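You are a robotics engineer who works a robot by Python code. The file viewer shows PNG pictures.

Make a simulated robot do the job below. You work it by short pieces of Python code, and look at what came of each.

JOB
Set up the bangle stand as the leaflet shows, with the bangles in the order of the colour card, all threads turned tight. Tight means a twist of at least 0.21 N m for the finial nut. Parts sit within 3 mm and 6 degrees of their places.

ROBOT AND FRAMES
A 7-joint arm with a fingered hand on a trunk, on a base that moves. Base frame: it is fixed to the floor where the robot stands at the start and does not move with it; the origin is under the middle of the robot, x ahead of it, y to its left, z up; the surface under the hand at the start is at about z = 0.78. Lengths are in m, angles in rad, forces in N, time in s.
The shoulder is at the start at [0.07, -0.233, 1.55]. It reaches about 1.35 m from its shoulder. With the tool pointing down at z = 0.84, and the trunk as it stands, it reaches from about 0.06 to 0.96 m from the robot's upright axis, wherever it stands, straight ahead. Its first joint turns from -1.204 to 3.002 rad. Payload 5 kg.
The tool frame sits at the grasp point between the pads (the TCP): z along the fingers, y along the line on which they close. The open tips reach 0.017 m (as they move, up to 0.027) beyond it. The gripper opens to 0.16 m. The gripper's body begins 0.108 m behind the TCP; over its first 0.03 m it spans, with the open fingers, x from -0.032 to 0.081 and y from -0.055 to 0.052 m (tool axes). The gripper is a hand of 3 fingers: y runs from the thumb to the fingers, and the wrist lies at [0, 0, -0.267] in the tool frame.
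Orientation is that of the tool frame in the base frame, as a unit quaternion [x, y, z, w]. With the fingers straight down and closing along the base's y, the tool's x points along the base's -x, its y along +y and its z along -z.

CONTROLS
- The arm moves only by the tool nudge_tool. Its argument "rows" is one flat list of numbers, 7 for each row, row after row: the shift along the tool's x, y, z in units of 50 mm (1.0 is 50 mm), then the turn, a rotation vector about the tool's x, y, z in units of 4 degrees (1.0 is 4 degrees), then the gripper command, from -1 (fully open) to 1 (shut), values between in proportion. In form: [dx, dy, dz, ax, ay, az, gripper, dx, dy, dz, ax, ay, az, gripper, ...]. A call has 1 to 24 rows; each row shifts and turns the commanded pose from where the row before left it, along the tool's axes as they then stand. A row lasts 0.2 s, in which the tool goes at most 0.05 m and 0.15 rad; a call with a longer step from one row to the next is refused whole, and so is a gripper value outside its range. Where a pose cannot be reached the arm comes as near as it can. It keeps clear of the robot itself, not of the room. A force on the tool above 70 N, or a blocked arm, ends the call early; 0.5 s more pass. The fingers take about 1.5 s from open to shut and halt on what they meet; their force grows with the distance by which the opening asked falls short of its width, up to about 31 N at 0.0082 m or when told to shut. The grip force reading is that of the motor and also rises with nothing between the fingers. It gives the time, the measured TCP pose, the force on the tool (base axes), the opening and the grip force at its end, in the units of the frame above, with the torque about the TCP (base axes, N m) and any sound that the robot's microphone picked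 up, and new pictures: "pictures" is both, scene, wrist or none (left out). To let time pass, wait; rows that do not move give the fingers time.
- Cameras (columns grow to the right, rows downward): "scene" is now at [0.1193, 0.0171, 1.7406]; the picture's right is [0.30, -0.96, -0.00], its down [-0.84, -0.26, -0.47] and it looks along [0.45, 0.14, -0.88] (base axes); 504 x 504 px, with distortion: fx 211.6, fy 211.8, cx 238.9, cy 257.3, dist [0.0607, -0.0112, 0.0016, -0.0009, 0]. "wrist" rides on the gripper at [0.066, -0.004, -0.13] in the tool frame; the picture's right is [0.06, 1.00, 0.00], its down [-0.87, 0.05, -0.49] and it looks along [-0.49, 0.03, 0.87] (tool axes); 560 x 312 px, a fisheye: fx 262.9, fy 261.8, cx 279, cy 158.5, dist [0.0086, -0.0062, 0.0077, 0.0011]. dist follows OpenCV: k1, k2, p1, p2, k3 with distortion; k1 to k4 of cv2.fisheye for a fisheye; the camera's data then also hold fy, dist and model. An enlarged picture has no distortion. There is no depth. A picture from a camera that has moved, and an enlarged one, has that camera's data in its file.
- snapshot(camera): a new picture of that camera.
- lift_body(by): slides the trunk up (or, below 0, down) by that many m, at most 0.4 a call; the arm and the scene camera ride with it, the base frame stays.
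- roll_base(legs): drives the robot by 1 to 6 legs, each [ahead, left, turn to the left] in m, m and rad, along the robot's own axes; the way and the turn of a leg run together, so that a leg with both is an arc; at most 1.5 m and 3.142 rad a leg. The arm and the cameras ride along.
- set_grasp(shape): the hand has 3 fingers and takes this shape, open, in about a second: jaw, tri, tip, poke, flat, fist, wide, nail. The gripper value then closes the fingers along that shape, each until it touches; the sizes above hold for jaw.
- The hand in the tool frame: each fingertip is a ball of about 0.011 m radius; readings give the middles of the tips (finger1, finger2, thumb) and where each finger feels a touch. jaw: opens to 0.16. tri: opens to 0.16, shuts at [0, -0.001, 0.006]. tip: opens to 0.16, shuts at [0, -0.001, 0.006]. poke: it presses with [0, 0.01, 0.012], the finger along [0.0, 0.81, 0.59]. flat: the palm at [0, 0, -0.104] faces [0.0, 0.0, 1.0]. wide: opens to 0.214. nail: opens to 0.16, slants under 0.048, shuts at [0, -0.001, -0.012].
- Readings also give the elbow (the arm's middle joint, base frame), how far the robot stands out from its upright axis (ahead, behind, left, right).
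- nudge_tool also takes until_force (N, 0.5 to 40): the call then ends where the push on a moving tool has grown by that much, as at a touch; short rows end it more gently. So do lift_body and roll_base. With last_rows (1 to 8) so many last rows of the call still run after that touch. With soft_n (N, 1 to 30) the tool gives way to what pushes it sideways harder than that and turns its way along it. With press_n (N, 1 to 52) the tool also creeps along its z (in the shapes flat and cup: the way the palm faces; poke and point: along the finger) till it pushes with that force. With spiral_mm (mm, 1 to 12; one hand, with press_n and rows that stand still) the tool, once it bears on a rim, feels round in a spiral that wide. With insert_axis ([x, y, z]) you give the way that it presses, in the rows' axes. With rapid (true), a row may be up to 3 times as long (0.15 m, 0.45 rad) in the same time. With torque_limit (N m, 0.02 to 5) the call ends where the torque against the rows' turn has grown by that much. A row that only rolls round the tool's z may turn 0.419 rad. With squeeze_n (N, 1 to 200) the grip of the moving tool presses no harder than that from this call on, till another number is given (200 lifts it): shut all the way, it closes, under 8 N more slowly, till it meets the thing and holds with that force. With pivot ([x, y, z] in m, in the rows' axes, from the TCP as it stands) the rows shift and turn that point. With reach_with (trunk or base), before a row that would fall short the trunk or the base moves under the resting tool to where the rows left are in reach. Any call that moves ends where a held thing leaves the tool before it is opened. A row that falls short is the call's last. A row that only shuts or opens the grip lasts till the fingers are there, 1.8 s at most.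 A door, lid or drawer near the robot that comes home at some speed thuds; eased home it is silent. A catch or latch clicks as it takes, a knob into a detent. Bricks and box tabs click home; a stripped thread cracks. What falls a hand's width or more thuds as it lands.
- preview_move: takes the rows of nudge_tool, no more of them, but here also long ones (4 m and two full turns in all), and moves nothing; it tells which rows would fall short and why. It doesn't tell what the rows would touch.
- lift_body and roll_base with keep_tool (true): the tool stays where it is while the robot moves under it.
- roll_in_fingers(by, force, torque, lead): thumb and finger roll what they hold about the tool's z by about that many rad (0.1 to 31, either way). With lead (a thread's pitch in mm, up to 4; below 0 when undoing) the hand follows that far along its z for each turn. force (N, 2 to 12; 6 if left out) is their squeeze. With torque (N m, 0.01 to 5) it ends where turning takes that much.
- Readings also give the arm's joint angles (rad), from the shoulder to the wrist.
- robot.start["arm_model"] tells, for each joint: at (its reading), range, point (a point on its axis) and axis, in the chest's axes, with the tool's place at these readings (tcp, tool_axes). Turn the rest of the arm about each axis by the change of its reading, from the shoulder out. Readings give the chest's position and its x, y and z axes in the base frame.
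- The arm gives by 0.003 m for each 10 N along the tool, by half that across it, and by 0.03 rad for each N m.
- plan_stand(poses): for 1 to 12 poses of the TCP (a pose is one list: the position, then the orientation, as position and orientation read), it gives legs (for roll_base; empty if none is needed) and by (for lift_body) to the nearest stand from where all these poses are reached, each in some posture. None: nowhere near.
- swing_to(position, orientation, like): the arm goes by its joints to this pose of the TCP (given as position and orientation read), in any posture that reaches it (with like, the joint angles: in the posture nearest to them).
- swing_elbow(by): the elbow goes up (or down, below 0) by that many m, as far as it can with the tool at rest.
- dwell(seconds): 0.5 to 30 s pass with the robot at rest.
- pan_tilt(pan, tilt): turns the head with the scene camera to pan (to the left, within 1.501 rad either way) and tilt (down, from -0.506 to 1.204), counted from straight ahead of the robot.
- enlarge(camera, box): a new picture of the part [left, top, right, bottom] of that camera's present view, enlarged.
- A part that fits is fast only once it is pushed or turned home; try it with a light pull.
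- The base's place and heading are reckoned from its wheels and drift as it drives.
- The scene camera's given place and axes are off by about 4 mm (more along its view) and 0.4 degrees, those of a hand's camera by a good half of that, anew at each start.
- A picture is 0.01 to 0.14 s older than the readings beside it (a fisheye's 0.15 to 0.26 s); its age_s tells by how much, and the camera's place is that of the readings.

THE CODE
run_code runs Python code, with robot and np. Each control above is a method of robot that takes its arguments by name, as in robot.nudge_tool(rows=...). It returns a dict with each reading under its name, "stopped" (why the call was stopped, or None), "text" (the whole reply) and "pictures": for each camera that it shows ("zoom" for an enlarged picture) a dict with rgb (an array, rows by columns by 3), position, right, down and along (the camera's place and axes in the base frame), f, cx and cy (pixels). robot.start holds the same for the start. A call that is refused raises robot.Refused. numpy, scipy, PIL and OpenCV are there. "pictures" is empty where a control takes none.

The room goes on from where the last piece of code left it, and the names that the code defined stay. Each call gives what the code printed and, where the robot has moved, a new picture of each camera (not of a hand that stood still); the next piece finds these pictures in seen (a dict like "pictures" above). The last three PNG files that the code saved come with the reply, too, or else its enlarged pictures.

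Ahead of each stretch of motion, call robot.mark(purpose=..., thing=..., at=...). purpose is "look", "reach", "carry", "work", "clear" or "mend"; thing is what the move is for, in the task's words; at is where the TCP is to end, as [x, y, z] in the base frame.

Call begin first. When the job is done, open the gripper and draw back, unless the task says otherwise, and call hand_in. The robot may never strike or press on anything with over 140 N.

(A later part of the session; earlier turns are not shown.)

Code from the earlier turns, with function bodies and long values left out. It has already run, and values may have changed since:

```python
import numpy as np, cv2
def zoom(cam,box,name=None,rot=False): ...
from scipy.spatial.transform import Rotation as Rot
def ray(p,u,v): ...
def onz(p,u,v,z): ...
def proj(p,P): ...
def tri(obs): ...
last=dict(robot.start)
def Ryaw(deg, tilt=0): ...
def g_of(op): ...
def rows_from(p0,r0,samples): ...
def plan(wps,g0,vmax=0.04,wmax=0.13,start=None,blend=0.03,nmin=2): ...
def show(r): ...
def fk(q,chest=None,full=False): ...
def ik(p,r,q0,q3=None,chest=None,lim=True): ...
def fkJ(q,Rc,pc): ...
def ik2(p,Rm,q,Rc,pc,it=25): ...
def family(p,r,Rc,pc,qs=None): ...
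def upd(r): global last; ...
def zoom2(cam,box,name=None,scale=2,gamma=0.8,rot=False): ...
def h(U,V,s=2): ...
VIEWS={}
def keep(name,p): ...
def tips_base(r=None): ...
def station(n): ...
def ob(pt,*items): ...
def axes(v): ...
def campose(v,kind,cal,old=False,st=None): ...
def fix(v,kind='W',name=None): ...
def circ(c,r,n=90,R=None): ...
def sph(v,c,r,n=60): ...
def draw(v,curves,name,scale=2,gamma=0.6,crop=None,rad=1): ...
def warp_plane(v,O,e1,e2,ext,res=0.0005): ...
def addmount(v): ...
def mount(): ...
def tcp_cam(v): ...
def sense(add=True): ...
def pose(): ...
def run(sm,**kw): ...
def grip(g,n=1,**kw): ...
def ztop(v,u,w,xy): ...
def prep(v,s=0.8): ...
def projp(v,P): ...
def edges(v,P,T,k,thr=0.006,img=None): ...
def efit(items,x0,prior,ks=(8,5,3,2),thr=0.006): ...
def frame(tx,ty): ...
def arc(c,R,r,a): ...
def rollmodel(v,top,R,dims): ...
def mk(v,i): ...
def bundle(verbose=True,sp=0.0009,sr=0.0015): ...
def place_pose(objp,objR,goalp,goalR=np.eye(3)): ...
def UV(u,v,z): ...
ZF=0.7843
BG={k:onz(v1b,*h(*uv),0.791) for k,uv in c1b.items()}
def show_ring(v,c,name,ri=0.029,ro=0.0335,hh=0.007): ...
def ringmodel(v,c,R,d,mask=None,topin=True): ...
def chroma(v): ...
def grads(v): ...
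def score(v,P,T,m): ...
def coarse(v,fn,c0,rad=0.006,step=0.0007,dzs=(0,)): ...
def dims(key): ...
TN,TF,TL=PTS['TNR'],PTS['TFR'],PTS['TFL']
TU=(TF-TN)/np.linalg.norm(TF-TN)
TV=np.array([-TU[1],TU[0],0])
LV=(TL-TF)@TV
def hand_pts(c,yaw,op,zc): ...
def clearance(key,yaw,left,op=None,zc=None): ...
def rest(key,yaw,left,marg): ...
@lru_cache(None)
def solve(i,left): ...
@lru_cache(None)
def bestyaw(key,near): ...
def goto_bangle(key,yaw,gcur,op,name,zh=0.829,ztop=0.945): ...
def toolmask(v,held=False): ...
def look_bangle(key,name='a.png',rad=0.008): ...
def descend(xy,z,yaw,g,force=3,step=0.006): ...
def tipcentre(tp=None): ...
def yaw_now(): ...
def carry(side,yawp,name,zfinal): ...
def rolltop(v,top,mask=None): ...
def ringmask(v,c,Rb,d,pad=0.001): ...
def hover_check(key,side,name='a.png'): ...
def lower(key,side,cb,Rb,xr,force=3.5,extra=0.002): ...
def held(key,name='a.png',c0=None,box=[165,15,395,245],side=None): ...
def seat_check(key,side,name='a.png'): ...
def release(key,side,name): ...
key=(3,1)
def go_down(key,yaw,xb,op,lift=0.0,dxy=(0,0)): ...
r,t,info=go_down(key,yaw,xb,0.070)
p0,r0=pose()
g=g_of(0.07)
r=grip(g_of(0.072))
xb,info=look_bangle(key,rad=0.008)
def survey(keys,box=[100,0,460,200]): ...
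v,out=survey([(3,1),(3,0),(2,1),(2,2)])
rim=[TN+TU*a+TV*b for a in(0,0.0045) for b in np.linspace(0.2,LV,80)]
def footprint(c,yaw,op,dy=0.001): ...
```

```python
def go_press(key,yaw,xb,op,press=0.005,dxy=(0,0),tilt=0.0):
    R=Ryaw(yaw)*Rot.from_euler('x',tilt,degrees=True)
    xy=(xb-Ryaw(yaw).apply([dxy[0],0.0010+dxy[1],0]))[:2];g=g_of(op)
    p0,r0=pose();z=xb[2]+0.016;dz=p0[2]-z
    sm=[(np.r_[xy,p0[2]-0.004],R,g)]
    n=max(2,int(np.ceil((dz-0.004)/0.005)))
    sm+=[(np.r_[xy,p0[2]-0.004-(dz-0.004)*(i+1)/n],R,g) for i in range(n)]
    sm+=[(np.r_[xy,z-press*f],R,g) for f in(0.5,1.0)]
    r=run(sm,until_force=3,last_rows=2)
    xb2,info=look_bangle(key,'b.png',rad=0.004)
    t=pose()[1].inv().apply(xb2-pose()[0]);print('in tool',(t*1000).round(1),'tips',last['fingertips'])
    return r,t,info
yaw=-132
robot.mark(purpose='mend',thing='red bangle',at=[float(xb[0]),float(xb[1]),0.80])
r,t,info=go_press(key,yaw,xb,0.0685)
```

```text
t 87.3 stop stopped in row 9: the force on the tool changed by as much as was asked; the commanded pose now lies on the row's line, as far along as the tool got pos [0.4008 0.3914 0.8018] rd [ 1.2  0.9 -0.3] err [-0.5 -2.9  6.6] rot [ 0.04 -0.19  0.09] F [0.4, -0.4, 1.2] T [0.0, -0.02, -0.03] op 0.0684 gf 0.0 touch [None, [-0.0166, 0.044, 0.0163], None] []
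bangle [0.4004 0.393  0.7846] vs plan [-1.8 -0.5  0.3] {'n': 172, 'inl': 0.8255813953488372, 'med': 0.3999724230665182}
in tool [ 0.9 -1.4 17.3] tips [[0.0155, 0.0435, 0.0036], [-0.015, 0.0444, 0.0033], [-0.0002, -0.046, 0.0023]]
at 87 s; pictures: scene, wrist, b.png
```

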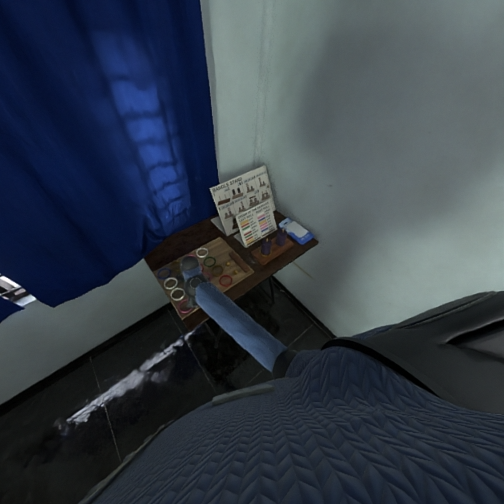

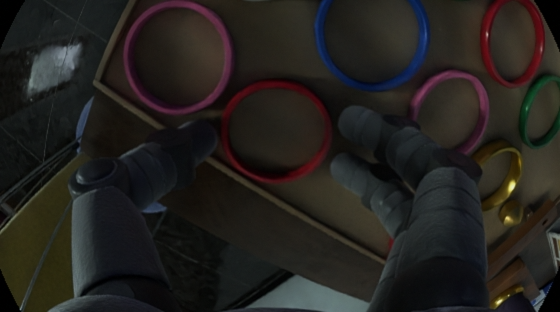

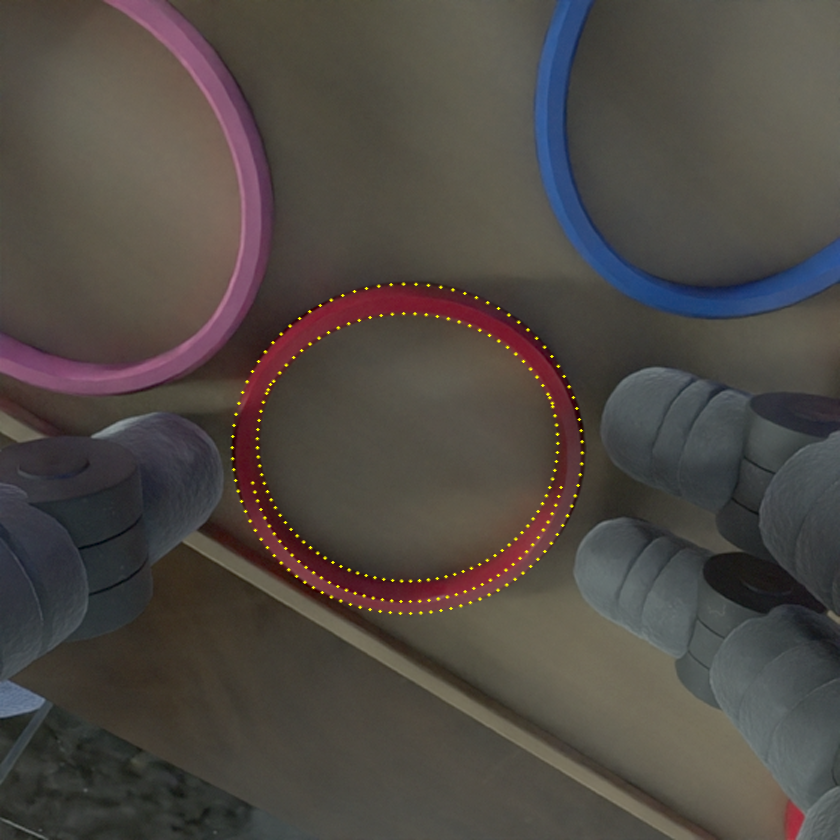

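```python
g=g_of(0.0645)
r=upd(robot.nudge_tool(rows=[0,-0.03,0,0,0,0,g]+[0,0,0,0,0,0,g]*5,press_n=12));sense()
print(r['text'])
xb2,info=look_bangle(key,'b.png',rad=0.004)
t=pose()[1].inv().apply(xb2-pose()[0]);print('in tool',(t*1000).round(1))
```

```text
time: 88.9
position: [0.4004, 0.3942, 0.7979]
orientation: [0.913, 0.408, 0.001, -0.002]
ft_force: [-0.8, 0.5, 8.3]
mean force: [-0.68, 0.16, 9.88]
ft_torque: [0.05, 0.11, -0.03]
opening: 0.0632
grasp_force: 1.4
shape: nail
fingertips: [[0.0144, 0.0411, -0.0003], [-0.0153, 0.0399, -0.0002], [0.0001, -0.0431, -0.0011]]
touch: [[0.0127, 0.037, 0.0103], [-0.0177, 0.0378, 0.0115], [-0.0026, -0.0445, 0.0118]]
joint angles: [0.154, 0.038, -0.464, 1.648, 0.492, -1.792, 0.689]
elbow: [-0.0734, 0.2131, 1.0003]
joints allow a turn about the tool's z of: [2.793, -2.618]
trunk travel left (down, up): [-0.94, 0.0]
robot x, y, heading: [-0.265, 0.4508, -0.01]
stands out: [0.747, 0.28, 0.28, 0.318]
chest position: [-0.2564, 0.4509, 1.5506]
chest axes: [[0.9999, -0.0133, -0.0023], [0.0133, 0.9999, 0.0019], [0.0023, -0.0019, 1.0]]
head pan, tilt: [-0.398, 0.902]
stops so far: 1, the hardest at 76 N
bangle [0.3994 0.3941 0.7828] vs plan [-2.7  0.5 -1.5] {'n': 153, 'inl': 0.9215686274509803, 'med': 0.3323505710318465}
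in tool [ 0.3 -0.3 14.3]
at 89 s; pictures: scene, wrist, b.png
```

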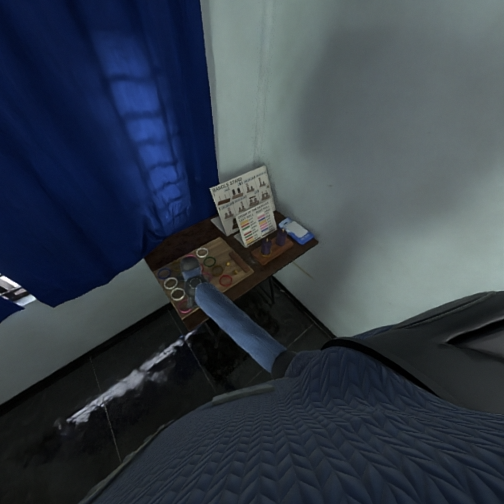

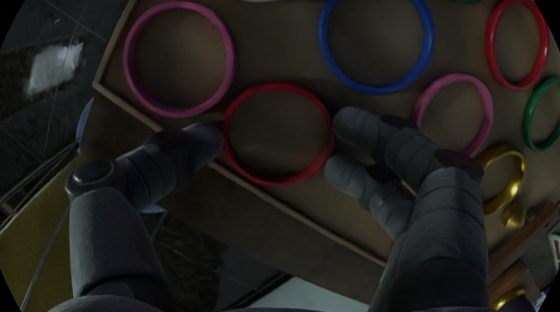

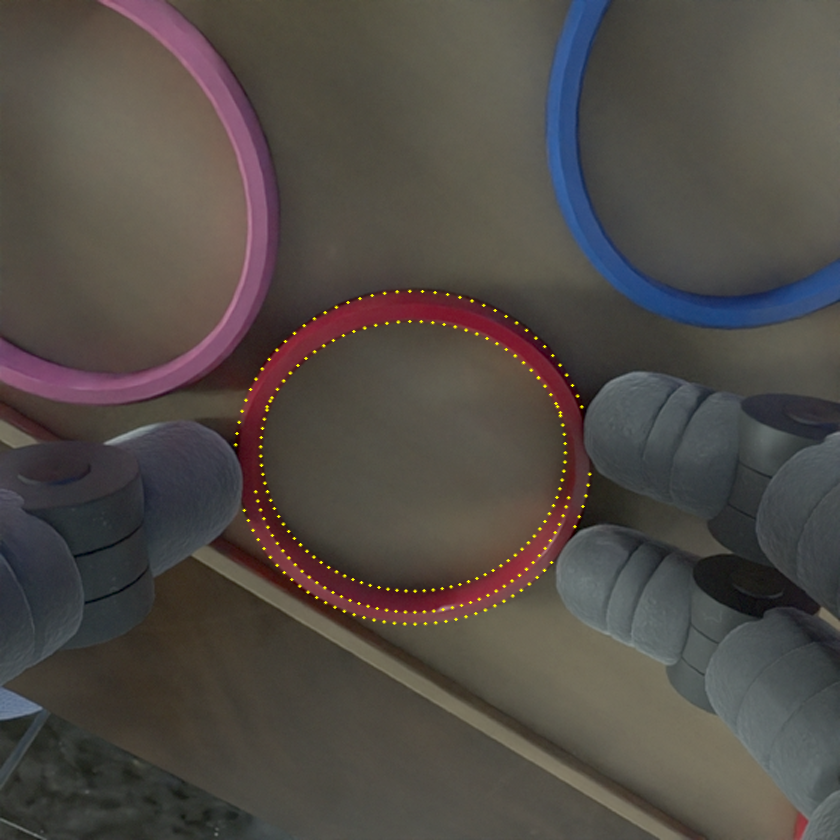

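```python
v=fix(VIEWS['tmp'],'W');p,R=pose()
def on_toolx(v,u,w,x,p,R):
    o=R.inv().apply(v['position']-p);d=R.inv().apply(ray(v,u,w));return o+d*(x-o[0])/d[0]
for xx in(0.010,0.012,0.014):
    print(xx,on_toolx(v,*h(55,467,1.5),xx,p,R),on_toolx(v,*h(818,410,1.5),xx+0.015,p,R),on_toolx(v,*h(762,572,1.5),xx-0.015,p,R))
a=zoom2('wrist',[130,95,250,190],'a.png',gamma=0.5)
b=zoom2('wrist',[305,90,425,210],'b.png',gamma=0.5)
c=zoom2('scene',[172,255,215,298],'c.png',gamma=0.6)
```

```text
0.01 [ 0.01   -0.0568 -0.0164] [ 0.025   0.0619 -0.0118] [-0.005   0.0613 -0.0117]
0.012 [ 0.012  -0.0549 -0.0205] [ 0.027   0.0587 -0.0177] [-0.003   0.0595 -0.0151]
0.014 [ 0.014  -0.0529 -0.0246] [ 0.029   0.0554 -0.0235] [-0.001   0.0577 -0.0185]
at 89 s; pictures: a.png, b.png, c.png
```

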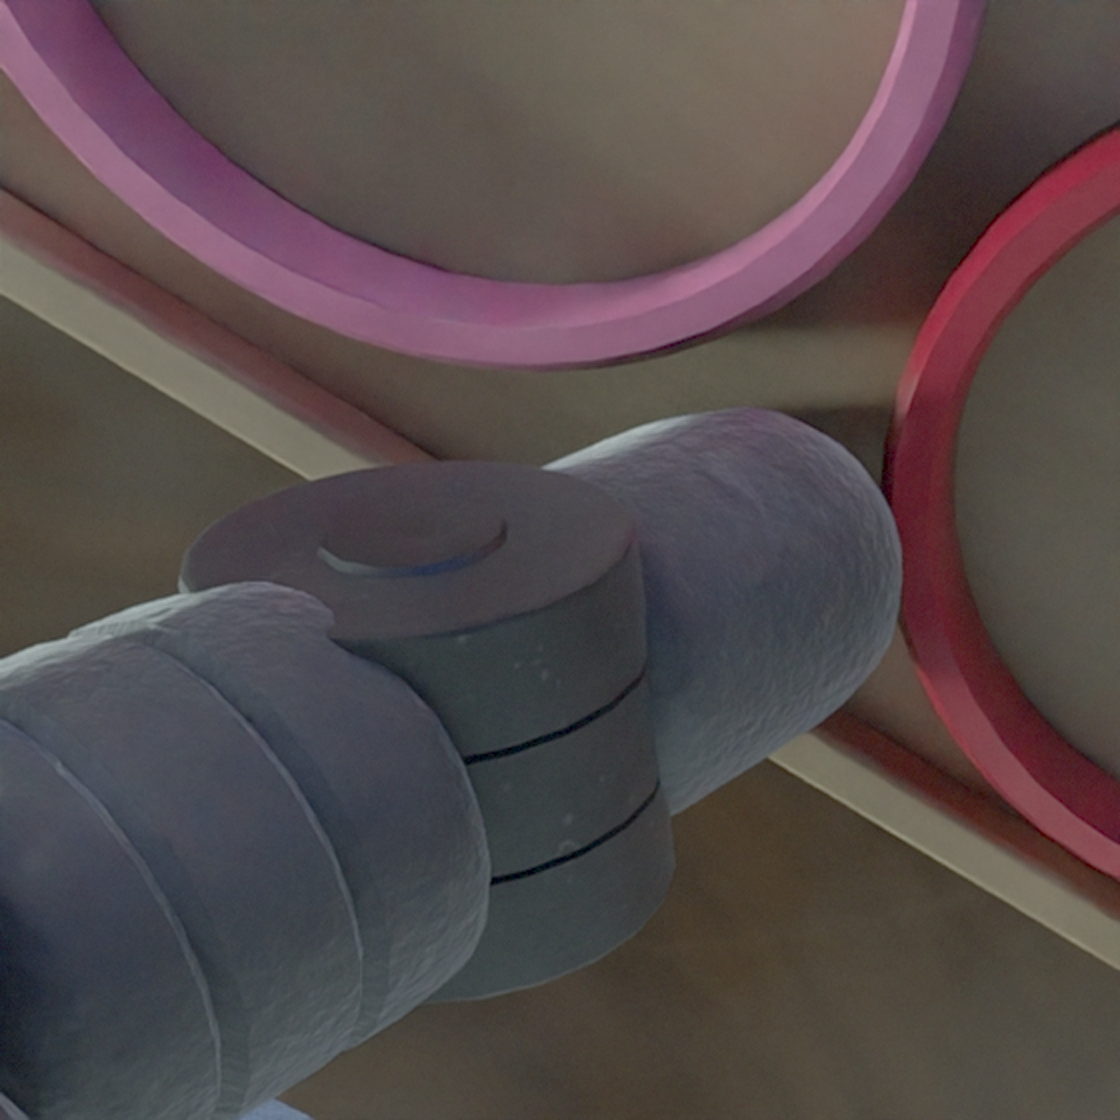

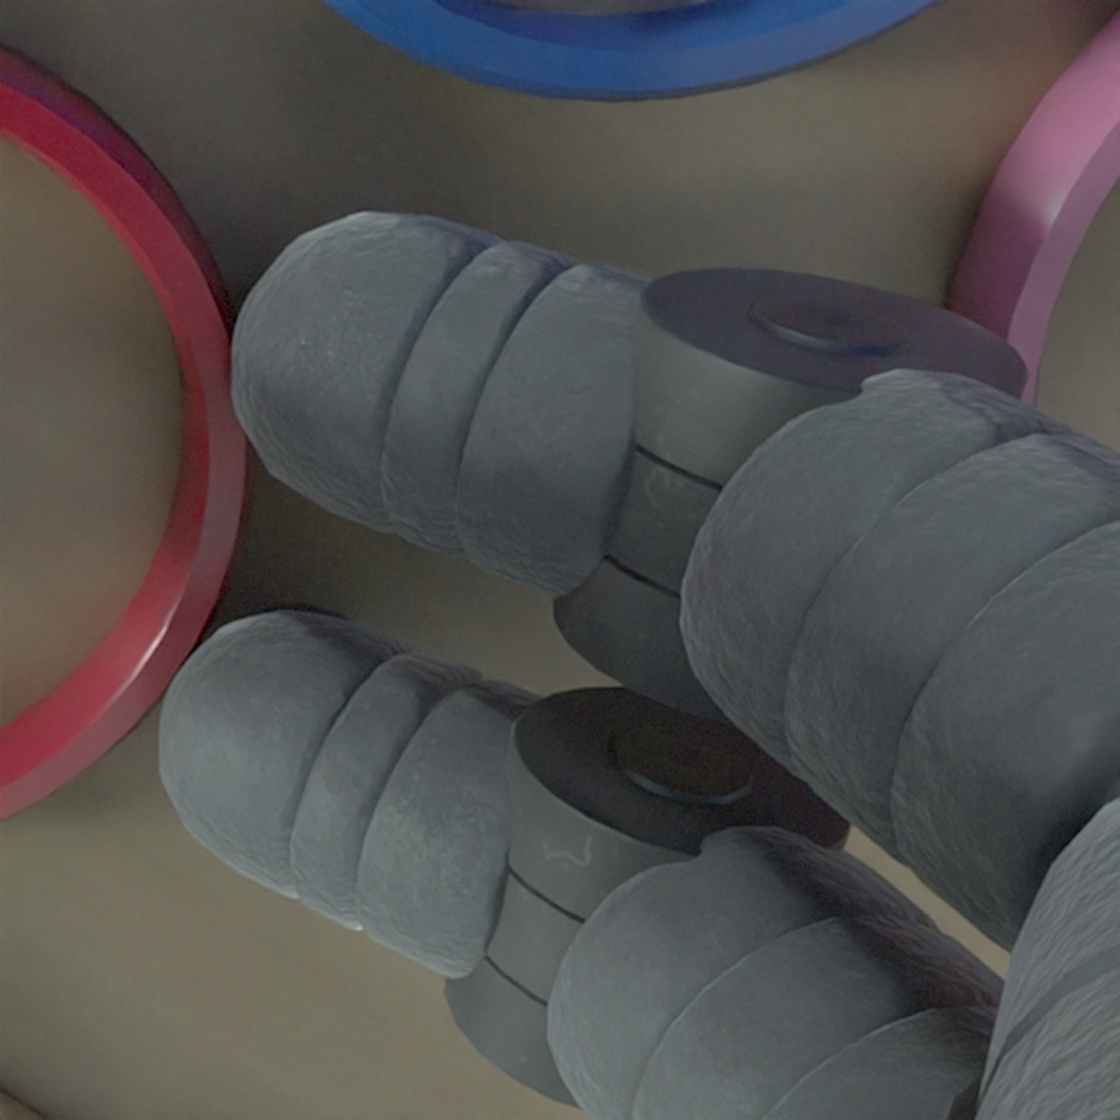

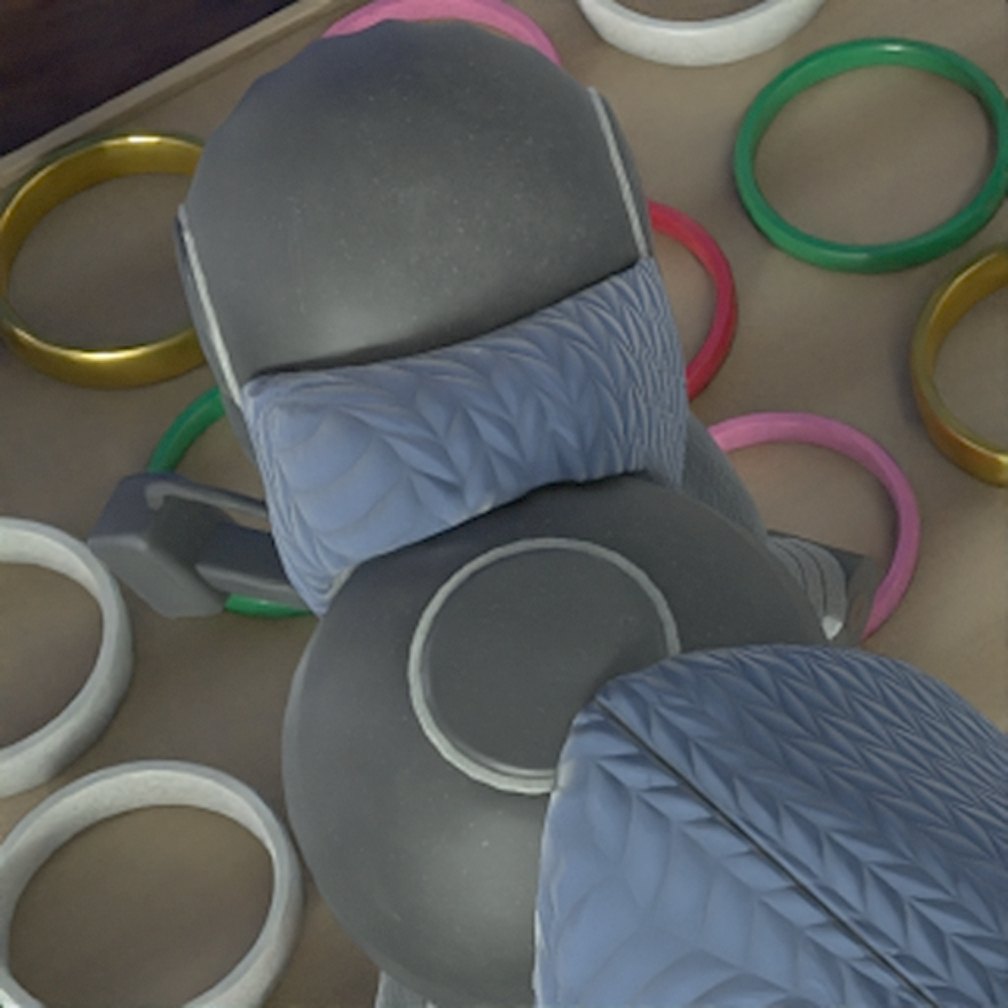

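```python
def press_close(op,n=5,press=12,**kw):
    g=g_of(op)
    r=upd(robot.nudge_tool(rows=[0,0,0,0,0,0,g]*n,press_n=press,**kw));sense()
    print('t',r['time'],r['stopped'],'z',pose()[0][2].round(4),'F',r['ft_force'],r.get('mean force'),'op',r['opening'],'gf',r['grasp_force'],'tips',r['fingertips'],'touch',r.get('touch'))
    return r
r=press_close(0.0605,4,squeeze_n=20)
r=press_close(0.057,4)
INH=[np.array([0,0,0.011]),np.zeros(2)]
cb,Rb,info,v=held(key)
```

```text
t 90.3 None z 0.7964 F [-0.8, 0.5, 10.6] [-1.29, 0.97, 10.71] op 0.0611 gf 4.9 tips [[0.0149, 0.0408, -0.0016], [-0.0148, 0.0384, -0.0018], [0.0001, -0.0421, -0.0033]] touch [[0.0126, 0.0355, 0.0076], [-0.0112, 0.0306, 0.002], [-0.0012, -0.0421, 0.0104]]
t 91.3 None z 0.7965 F [-0.3, 2.5, 11.4] [-1.24, 1.56, 11.24] op 0.0606 gf 4.8 tips [[0.0149, 0.0408, -0.0016], [-0.0148, 0.0384, -0.0018], [-0.0003, -0.0421, -0.0042]] touch [[0.0124, 0.0336, 0.0038], [-0.0162, 0.0337, 0.0078], [-0.0011, -0.0415, 0.0084]]
held [0.3997 0.3952 0.785 ] in tool [ 0.3 -0.6 11.6] tilt 1.4 [-1.6  0.8] {'n': 156, 'inl': 0.9102564102564102, 'med': 0.36532282838944496}
at 91 s; pictures: scene, wrist, a.png
```

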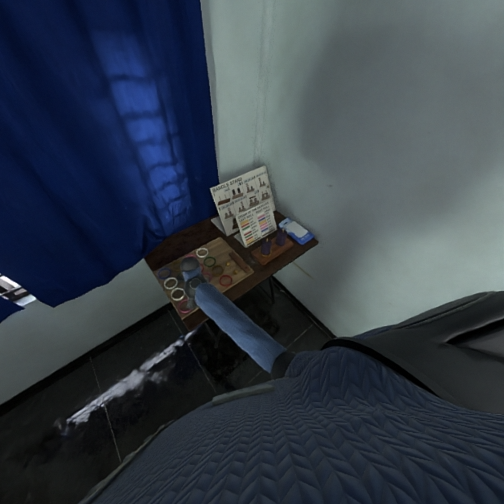

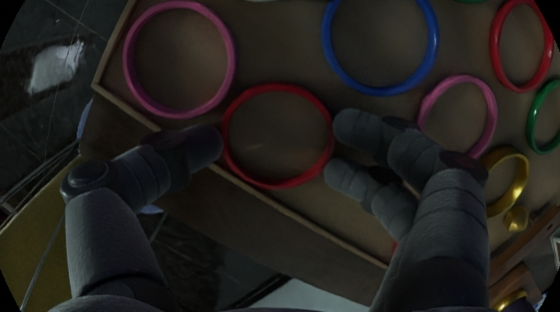

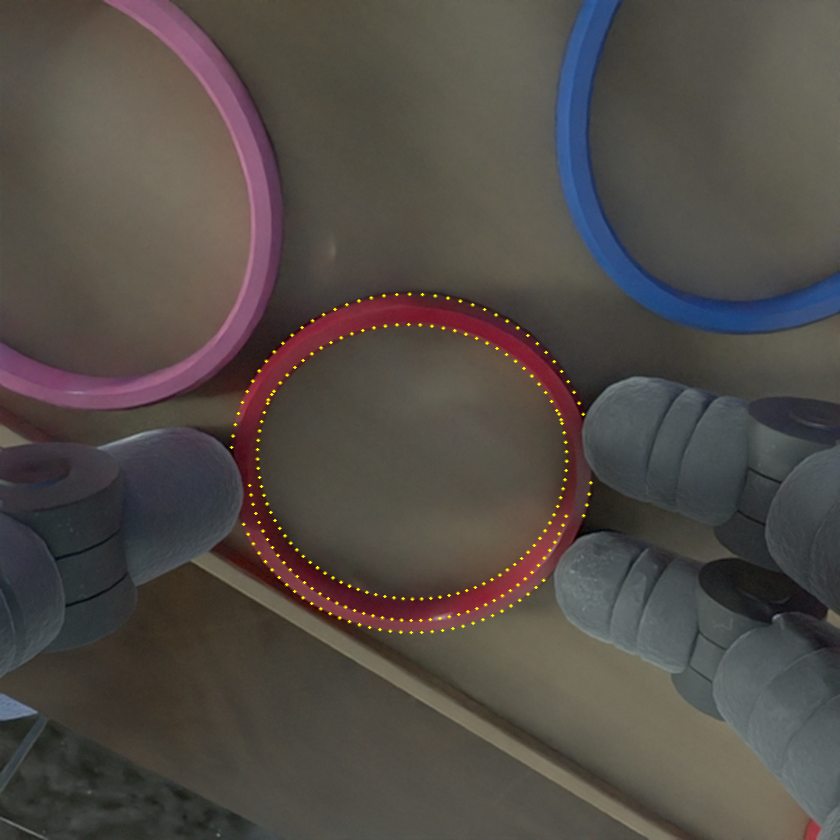

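```python
p0,r0=pose();g=g_of(0.057)
robot.mark(purpose='carry',thing='red bangle onto the left roll',at=[0.524,-0.041,0.83])
r=run([(p0+[0,0,z],r0,g) for z in(0.003,0.007,0.014)])
print(last['fingertips'])
cb,Rb,info,v=held(key)
```

```text
t 92.7 stop stopped in row 3: the held thing left the tool; the commanded pose is now the measured one pos [0.4028 0.3938 0.8032] rd [-0.2  0.7  2.5] err [ 2.9 -0.7 -7.3] rot [-0.29 -0.22 -0.08] F [-0.6, 0.0, 0.9] T [0.01, 0.02, 0.0] op 0.0568 gf 13.2 touch None []
[[0.0149, 0.0346, -0.0052], [-0.0147, 0.0338, -0.0058], [0.0006, -0.0323, -0.0082]]
held [0.4016 0.3952 0.7879] in tool [ 0.2 -1.9 15.3] tilt 6.4 [-5.5  3.2] {'n': 95, 'inl': 0.9263157894736842, 'med': 0.2438934367179942}
at 93 s; pictures: scene, wrist, a.png
```

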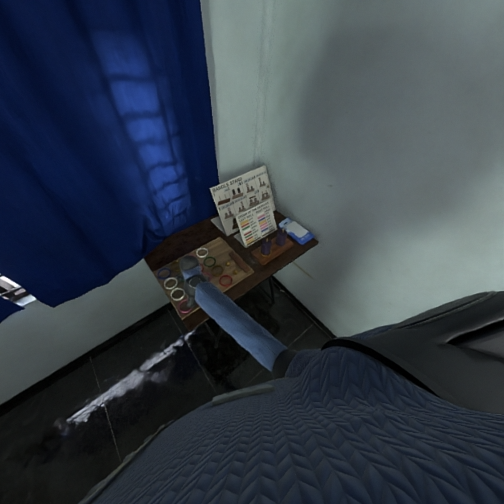

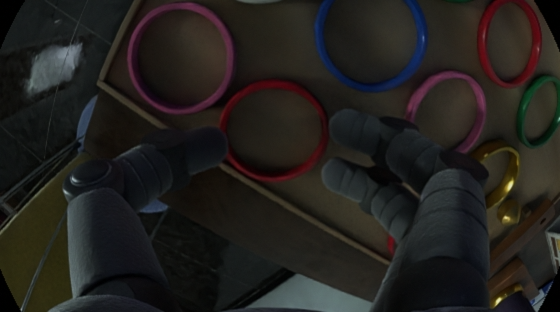

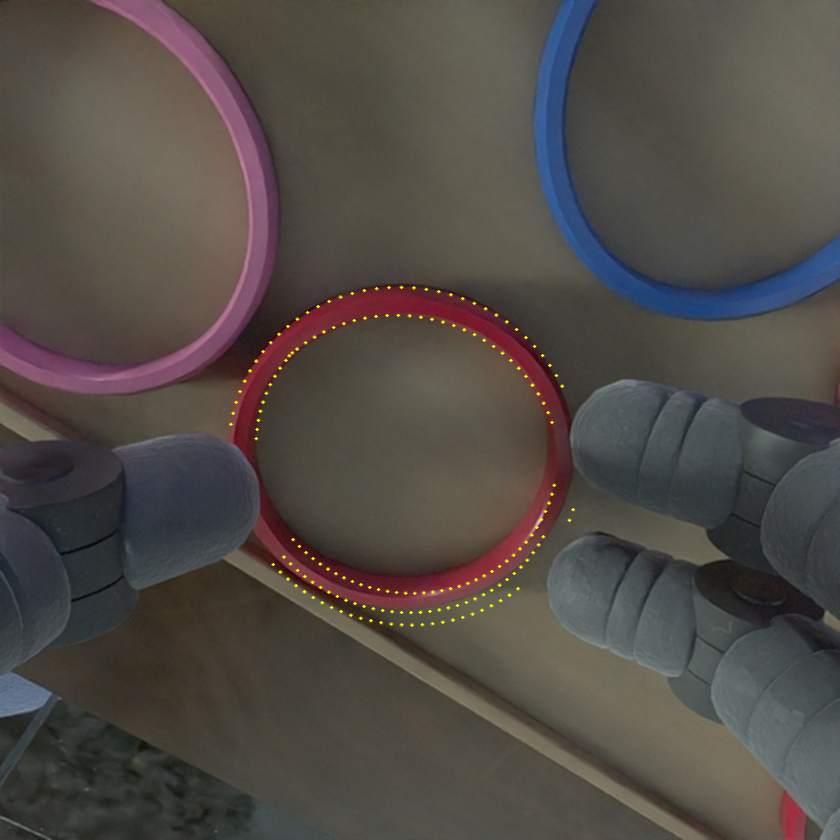

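```python
p0,r0=pose()
robot.mark(purpose='mend',thing='red bangle',at=[float(p0[0]),float(p0[1]),0.833])
g=g_of(0.057)
r=run([(p0+[0,0,0.012],r0,g),(p0+[0,0,0.030],r0,g)]);print(last['fingertips'])
Wn=keep('Wn',zoom2('wrist',[130,60,430,240],'b.png',gamma=0.5))
r=upd(robot.set_grasp(shape='wide'));sense();print(r['opening'],r['fingertips'])
r=grip(1-0.070/0.107)
xb,info=look_bangle(key,rad=0.008)
```

```text
t 93.6 stop None pos [0.4012 0.3948 0.8364] rd [-0.3 -0.3 -0.9] err [-1.6  1.   3.2] rot [-0.06  0.03 -0.02] F [-0.9, 1.1, -0.3] T [0.02, 0.0, 0.0] op 0.0562 gf 0.1 touch None []
[[0.0149, 0.039, -0.0054], [-0.0145, 0.039, -0.005], [0.0001, -0.0405, -0.0062]]
0.2077 [[0.0142, 0.1142, -0.0097], [-0.0155, 0.1154, -0.0096], [-0.0006, -0.1168, -0.0124]]
t 97.7 stop None pos [0.4014 0.3947 0.8362] F [0.0, -0.8, 0.6] T [-0.01, 0.02, 0.0] op 0.0685 gf 0.0 tips [[0.0153, 0.045, 0.0051], [-0.0153, 0.0434, 0.0051], [0.0002, -0.0461, 0.0048]] touch None []
bangle [0.4008 0.3957 0.7869] vs plan [-1.4  2.2  2.6] {'n': 169, 'inl': 0.834319526627219, 'med': 0.38850481774378526}
at 98 s; pictures: scene, wrist, b.png, a.png
```

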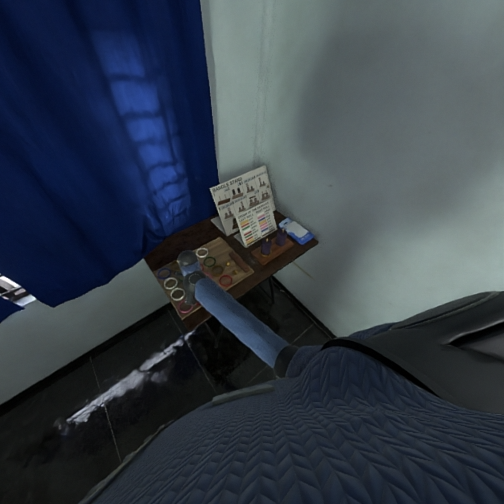

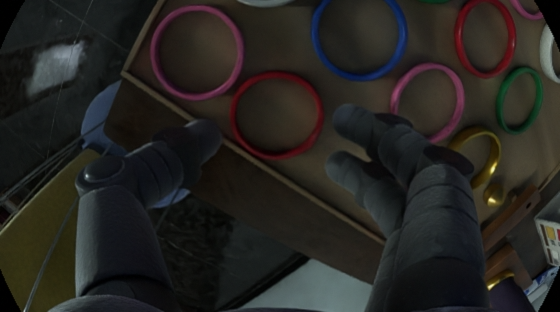

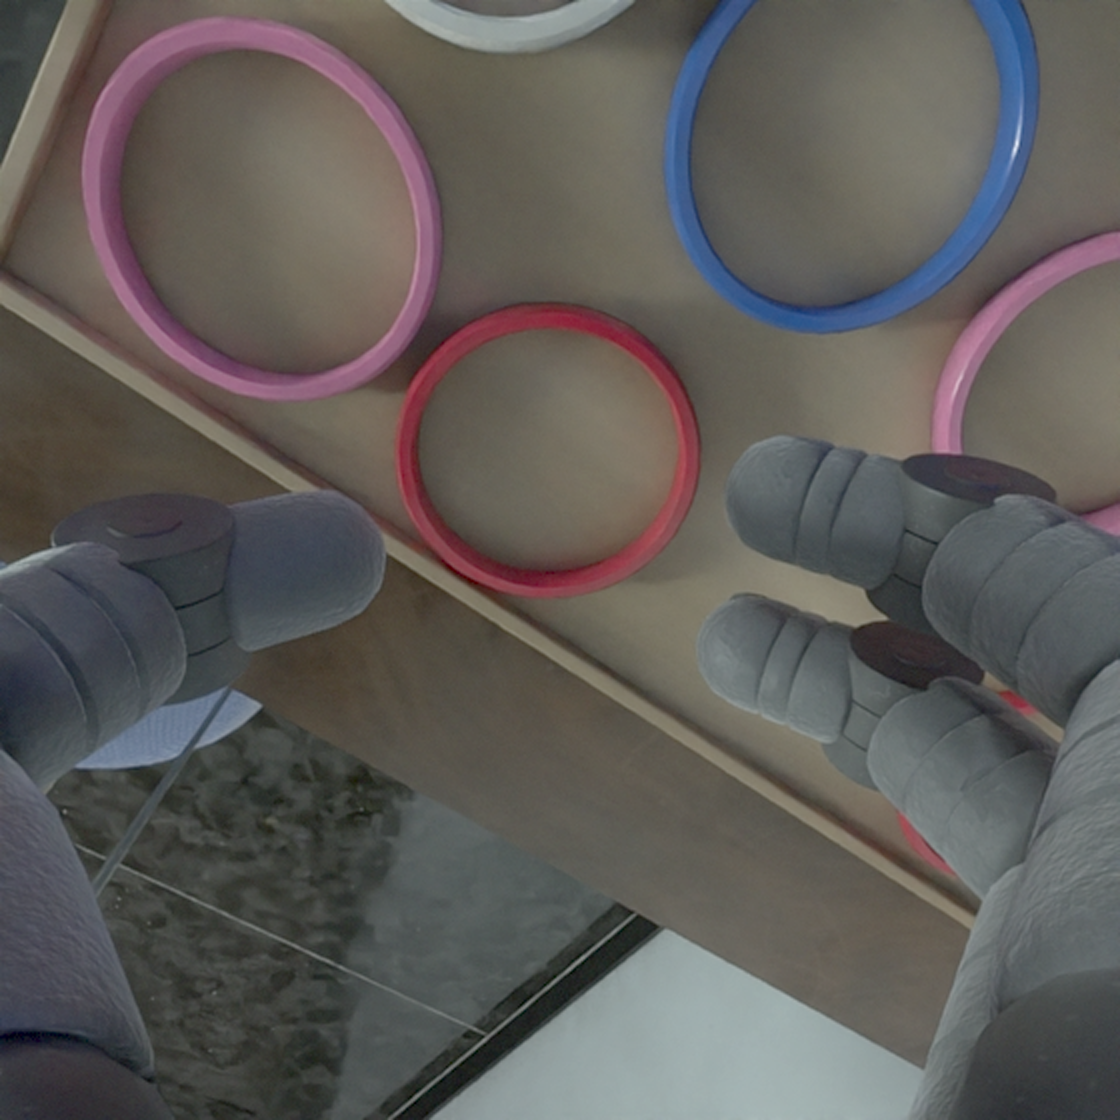

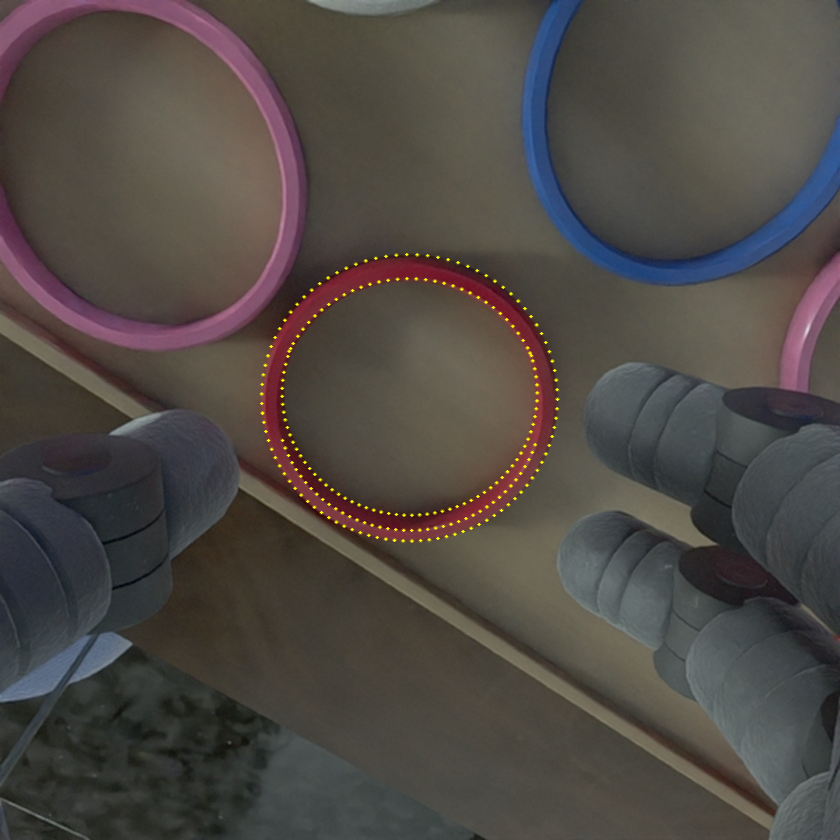

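```python
BG[key]=np.r_[xb[:2],ZF]
CW=0.0275;OPW=0.024
r=upd(robot.set_grasp(shape='nail'));sense()
yaw=5
tgt=np.r_[(BG[key]-Ryaw(yaw).apply([0,CW,0]))[:2],0.812]
p0,r0=pose();g=g_of(OPW)
robot.mark(purpose='mend',thing='red bangle',at=[float(tgt[0]),float(tgt[1]),0.785])
sm=plan([(np.r_[(p0*0.25+tgt*0.75)[:2],0.834],Ryaw(-30),g),(tgt,Ryaw(yaw),g)],g,vmax=0.04,wmax=0.145)
pv=robot.preview_move(rows=rows_from(*pose(),sm))['text'];print(len(sm),pv)
if 'every row' in pv:
    r=run(sm);print(last['fingertips'])
    def look_bangle(key,name='a.png',rad=0.008,box=[165,15,395,245],c0=None):
        v=fix(keep('tmp',zoom2('wrist',box)),'W');d=dims(key);m=toolmask(v);c0=BG[key] if c0 is None else c0
        c=coarse(v,lambda c:ringmodel(v,c,np.eye(3),d,m),c0,rad=rad,step=0.0008)
        x,info=efit([(v,lambda x:ringmodel(v,x,np.eye(3),d,m))],c,[.002,.002,.0015],ks=(4,3,2,2))
        print('bangle',x,'vs plan',((x-c0)*1000).round(1),info)
        P,T,k=ringmodel(v,x,np.eye(3),d,m)
        if name: draw(v,[P[k]],name,scale=1.5)
        return x,info
    WB=[205,35,435,265]
    xb,info=look_bangle(key,box=WB)
```

```text
19 every row is in reach
fingertips at the last pose, as now bent (base frame): [[0.381, 0.453, 0.804], [0.411, 0.455, 0.804], [0.411, 0.277, 0.805]]
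t 102.7 stop None pos [0.4039 0.3658 0.8104] rd [-0.6  1.   0.7] err [ 0.8 -2.5 -1.6] rot [ 0.38  0.03 -0.18] F [0.2, -0.6, 0.6] T [0.0, 0.01, 0.01] op 0.0232 gf 0.0 touch None []
[[0.0151, 0.0218, -0.0111], [-0.0148, 0.0225, -0.0119], [0.0006, -0.0246, -0.012]]
bangle [0.4009 0.3926 0.7842] vs plan [ 0.2 -3.1 -0.1] {'n': 87, 'inl': 0.8160919540229885, 'med': 0.3737342104543944}
at 103 s; pictures: scene, wrist, a.png
```

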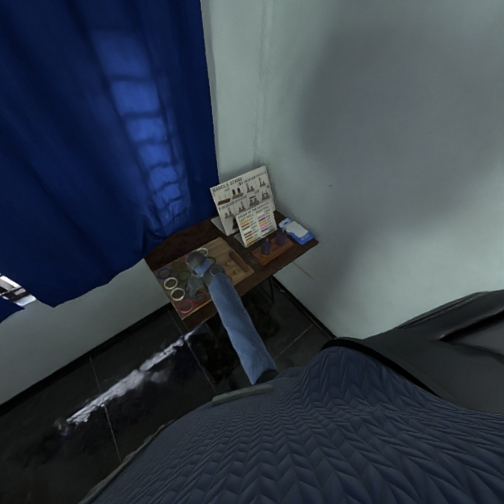

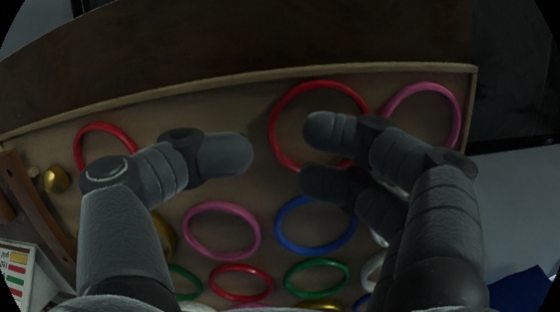

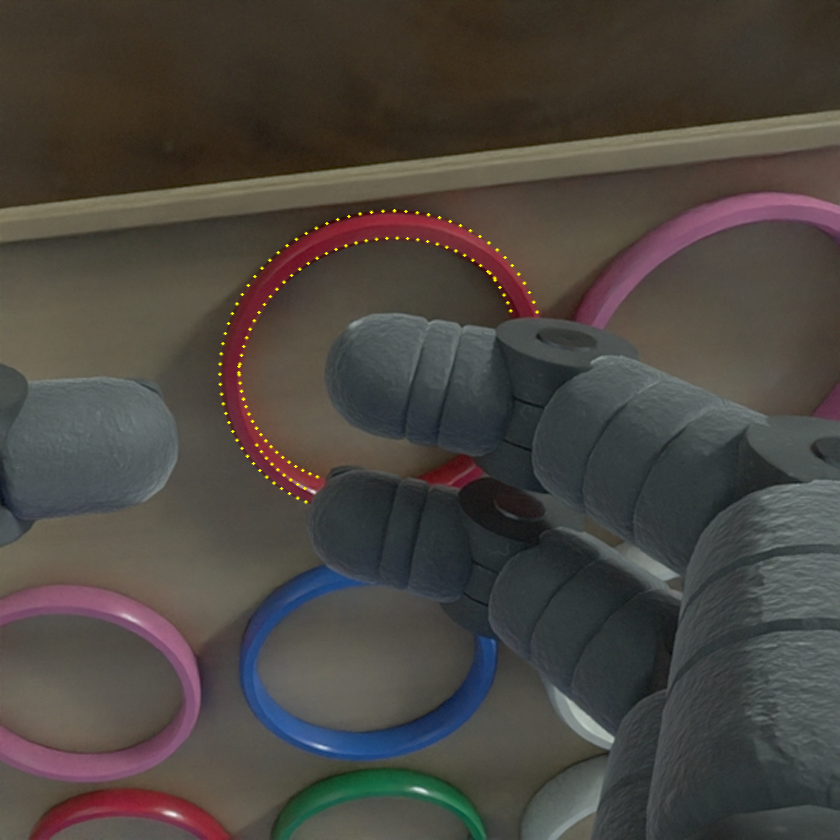

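```python
v=fix(VIEWS['tmp'],'W');p,R=pose()
for xx in(0.011,0.012,0.013): print(on_toolx(v,*h(568,338,1.5),xx+0.015,p,R),on_toolx(v,*h(520,503,1.5),xx-0.015,p,R))
def go_wall(key,yaw,xb):
    xy=(xb-Ryaw(yaw).apply([0,CW,0]))[:2]
    r=descend(xy,xb[2]-0.005,yaw,g_of(OPW),force=3,step=0.005)
    xb2,info=look_bangle(key,'b.png',rad=0.004,box=WB,c0=xb)
    t=pose()[1].inv().apply(xb2-pose()[0]);print('in tool',(t*1000).round(1),'tips',last['fingertips'])
    return r,t,info
r,t,info=go_wall(key,yaw,xb)
```

```text
[ 0.026   0.0464 -0.019 ] [-0.004   0.046  -0.0187]
[ 0.027   0.0452 -0.0218] [-0.003   0.0453 -0.0204]
[ 0.028   0.0439 -0.0247] [-0.002   0.0446 -0.022 ]
t 104.7 stop stopped in row 7: the force on the tool changed by as much as was asked; the commanded pose now lies on the row's line, as far along as the tool got pos [0.4028 0.3667 0.785 ] rd [0.4 0.5 1.1] err [-0.5  1.4  5.8] rot [-0.1  -0.13 -0.22] F [0.5, -0.1, -0.3] T [-0.02, -0.02, 0.01] op 0.0236 gf 0.0 touch None []
bangle [0.4009 0.3937 0.7852] vs plan [-0.  1.  1.] {'n': 77, 'inl': 0.8831168831168831, 'med': 0.35364377104874833}
in tool [-0.4 27.1 -0.3] tips [[0.0148, 0.0224, -0.012], [-0.0144, 0.023, -0.0117], [0.0006, -0.0246, -0.012]]
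at 105 s; pictures: scene, wrist, b.png
```

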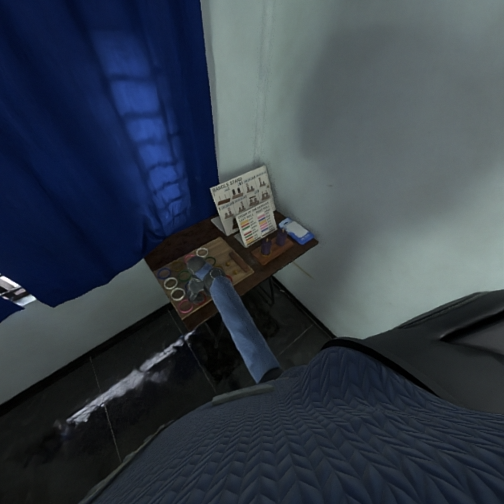

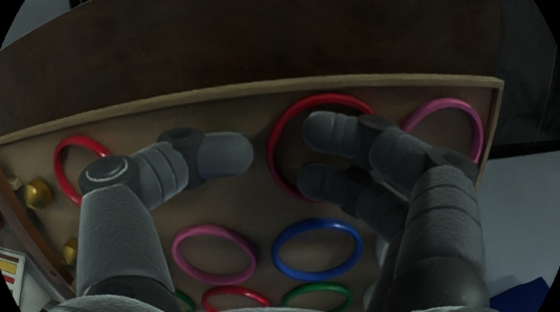

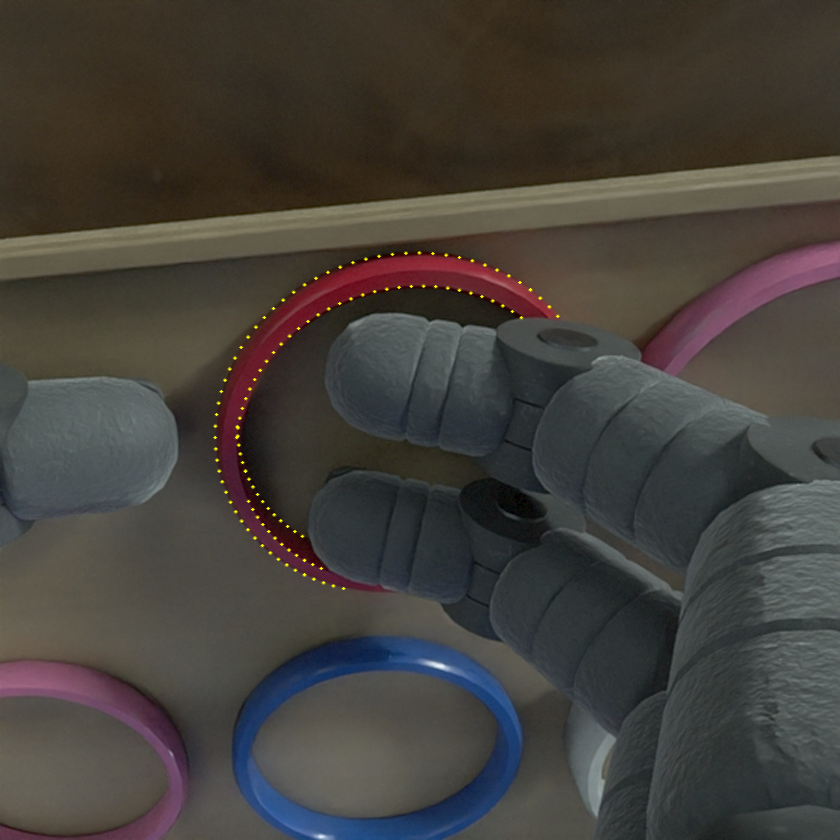

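```python
r=grip(1.0,squeeze_n=5,press_n=3)
INH=[np.array([0,0.029,-0.0005]),np.zeros(2)]
cb,Rb,info,v=held(key,'b.png',box=WB)
p0,r0=pose()
robot.mark(purpose='carry',thing='red bangle onto the gold bangle in the tray, to grip it from outside',at=[0.506,0.231,0.80])
r=run([(p0+[0,0,z],r0,1) for z in(0.005,0.013)])
print(last['fingertips'])
cb,Rb,info,v=held(key,box=WB)
```

```text
t 106.5 stop None pos [0.4025 0.3668 0.7846] F [0.7, 1.0, 3.2] T [0.04, 0.01, 0.03] op 0.0063 gf 5.5 tips [[0.015, 0.0123, -0.012], [-0.0154, 0.0126, -0.0126], [-0.0003, -0.0174, -0.0146]] touch [[0.0204, 0.0076, -0.0027], [-0.0222, 0.006, -0.0041], [-0.0005, -0.0075, -0.0089]] []
held [0.401  0.3918 0.7857] in tool [-0.6 25.  -1.2] tilt 3.6 [-1.9  3. ] {'n': 68, 'inl': 0.8235294117647058, 'med': 0.3581544110002661}
t 107.4 stop None pos [0.4014 0.3682 0.7972] rd [ 0.6 -1.5 -1.1] err [-1.2  1.4 -0.3] rot [-0.08 -0.1   0.06] F [0.5, 0.5, -0.6] T [-0.01, 0.03, 0.02] op 0.0057 gf 5.3 touch [[0.0209, 0.0047, -0.0055], [-0.0224, 0.0058, -0.0036], [-0.0018, -0.0068, -0.0082]] []
[[0.0143, 0.0108, -0.0112], [-0.0152, 0.0133, -0.0109], [0.0, -0.0159, -0.014]]
held [0.399  0.3928 0.7955] in tool [ 0.3 24.7  1.7] tilt 4.0 [ 3.8 -0.2] {'n': 50, 'inl': 0.86, 'med': 0.19496814191653322}
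at 107 s; pictures: scene, wrist, b.png, a.png
```

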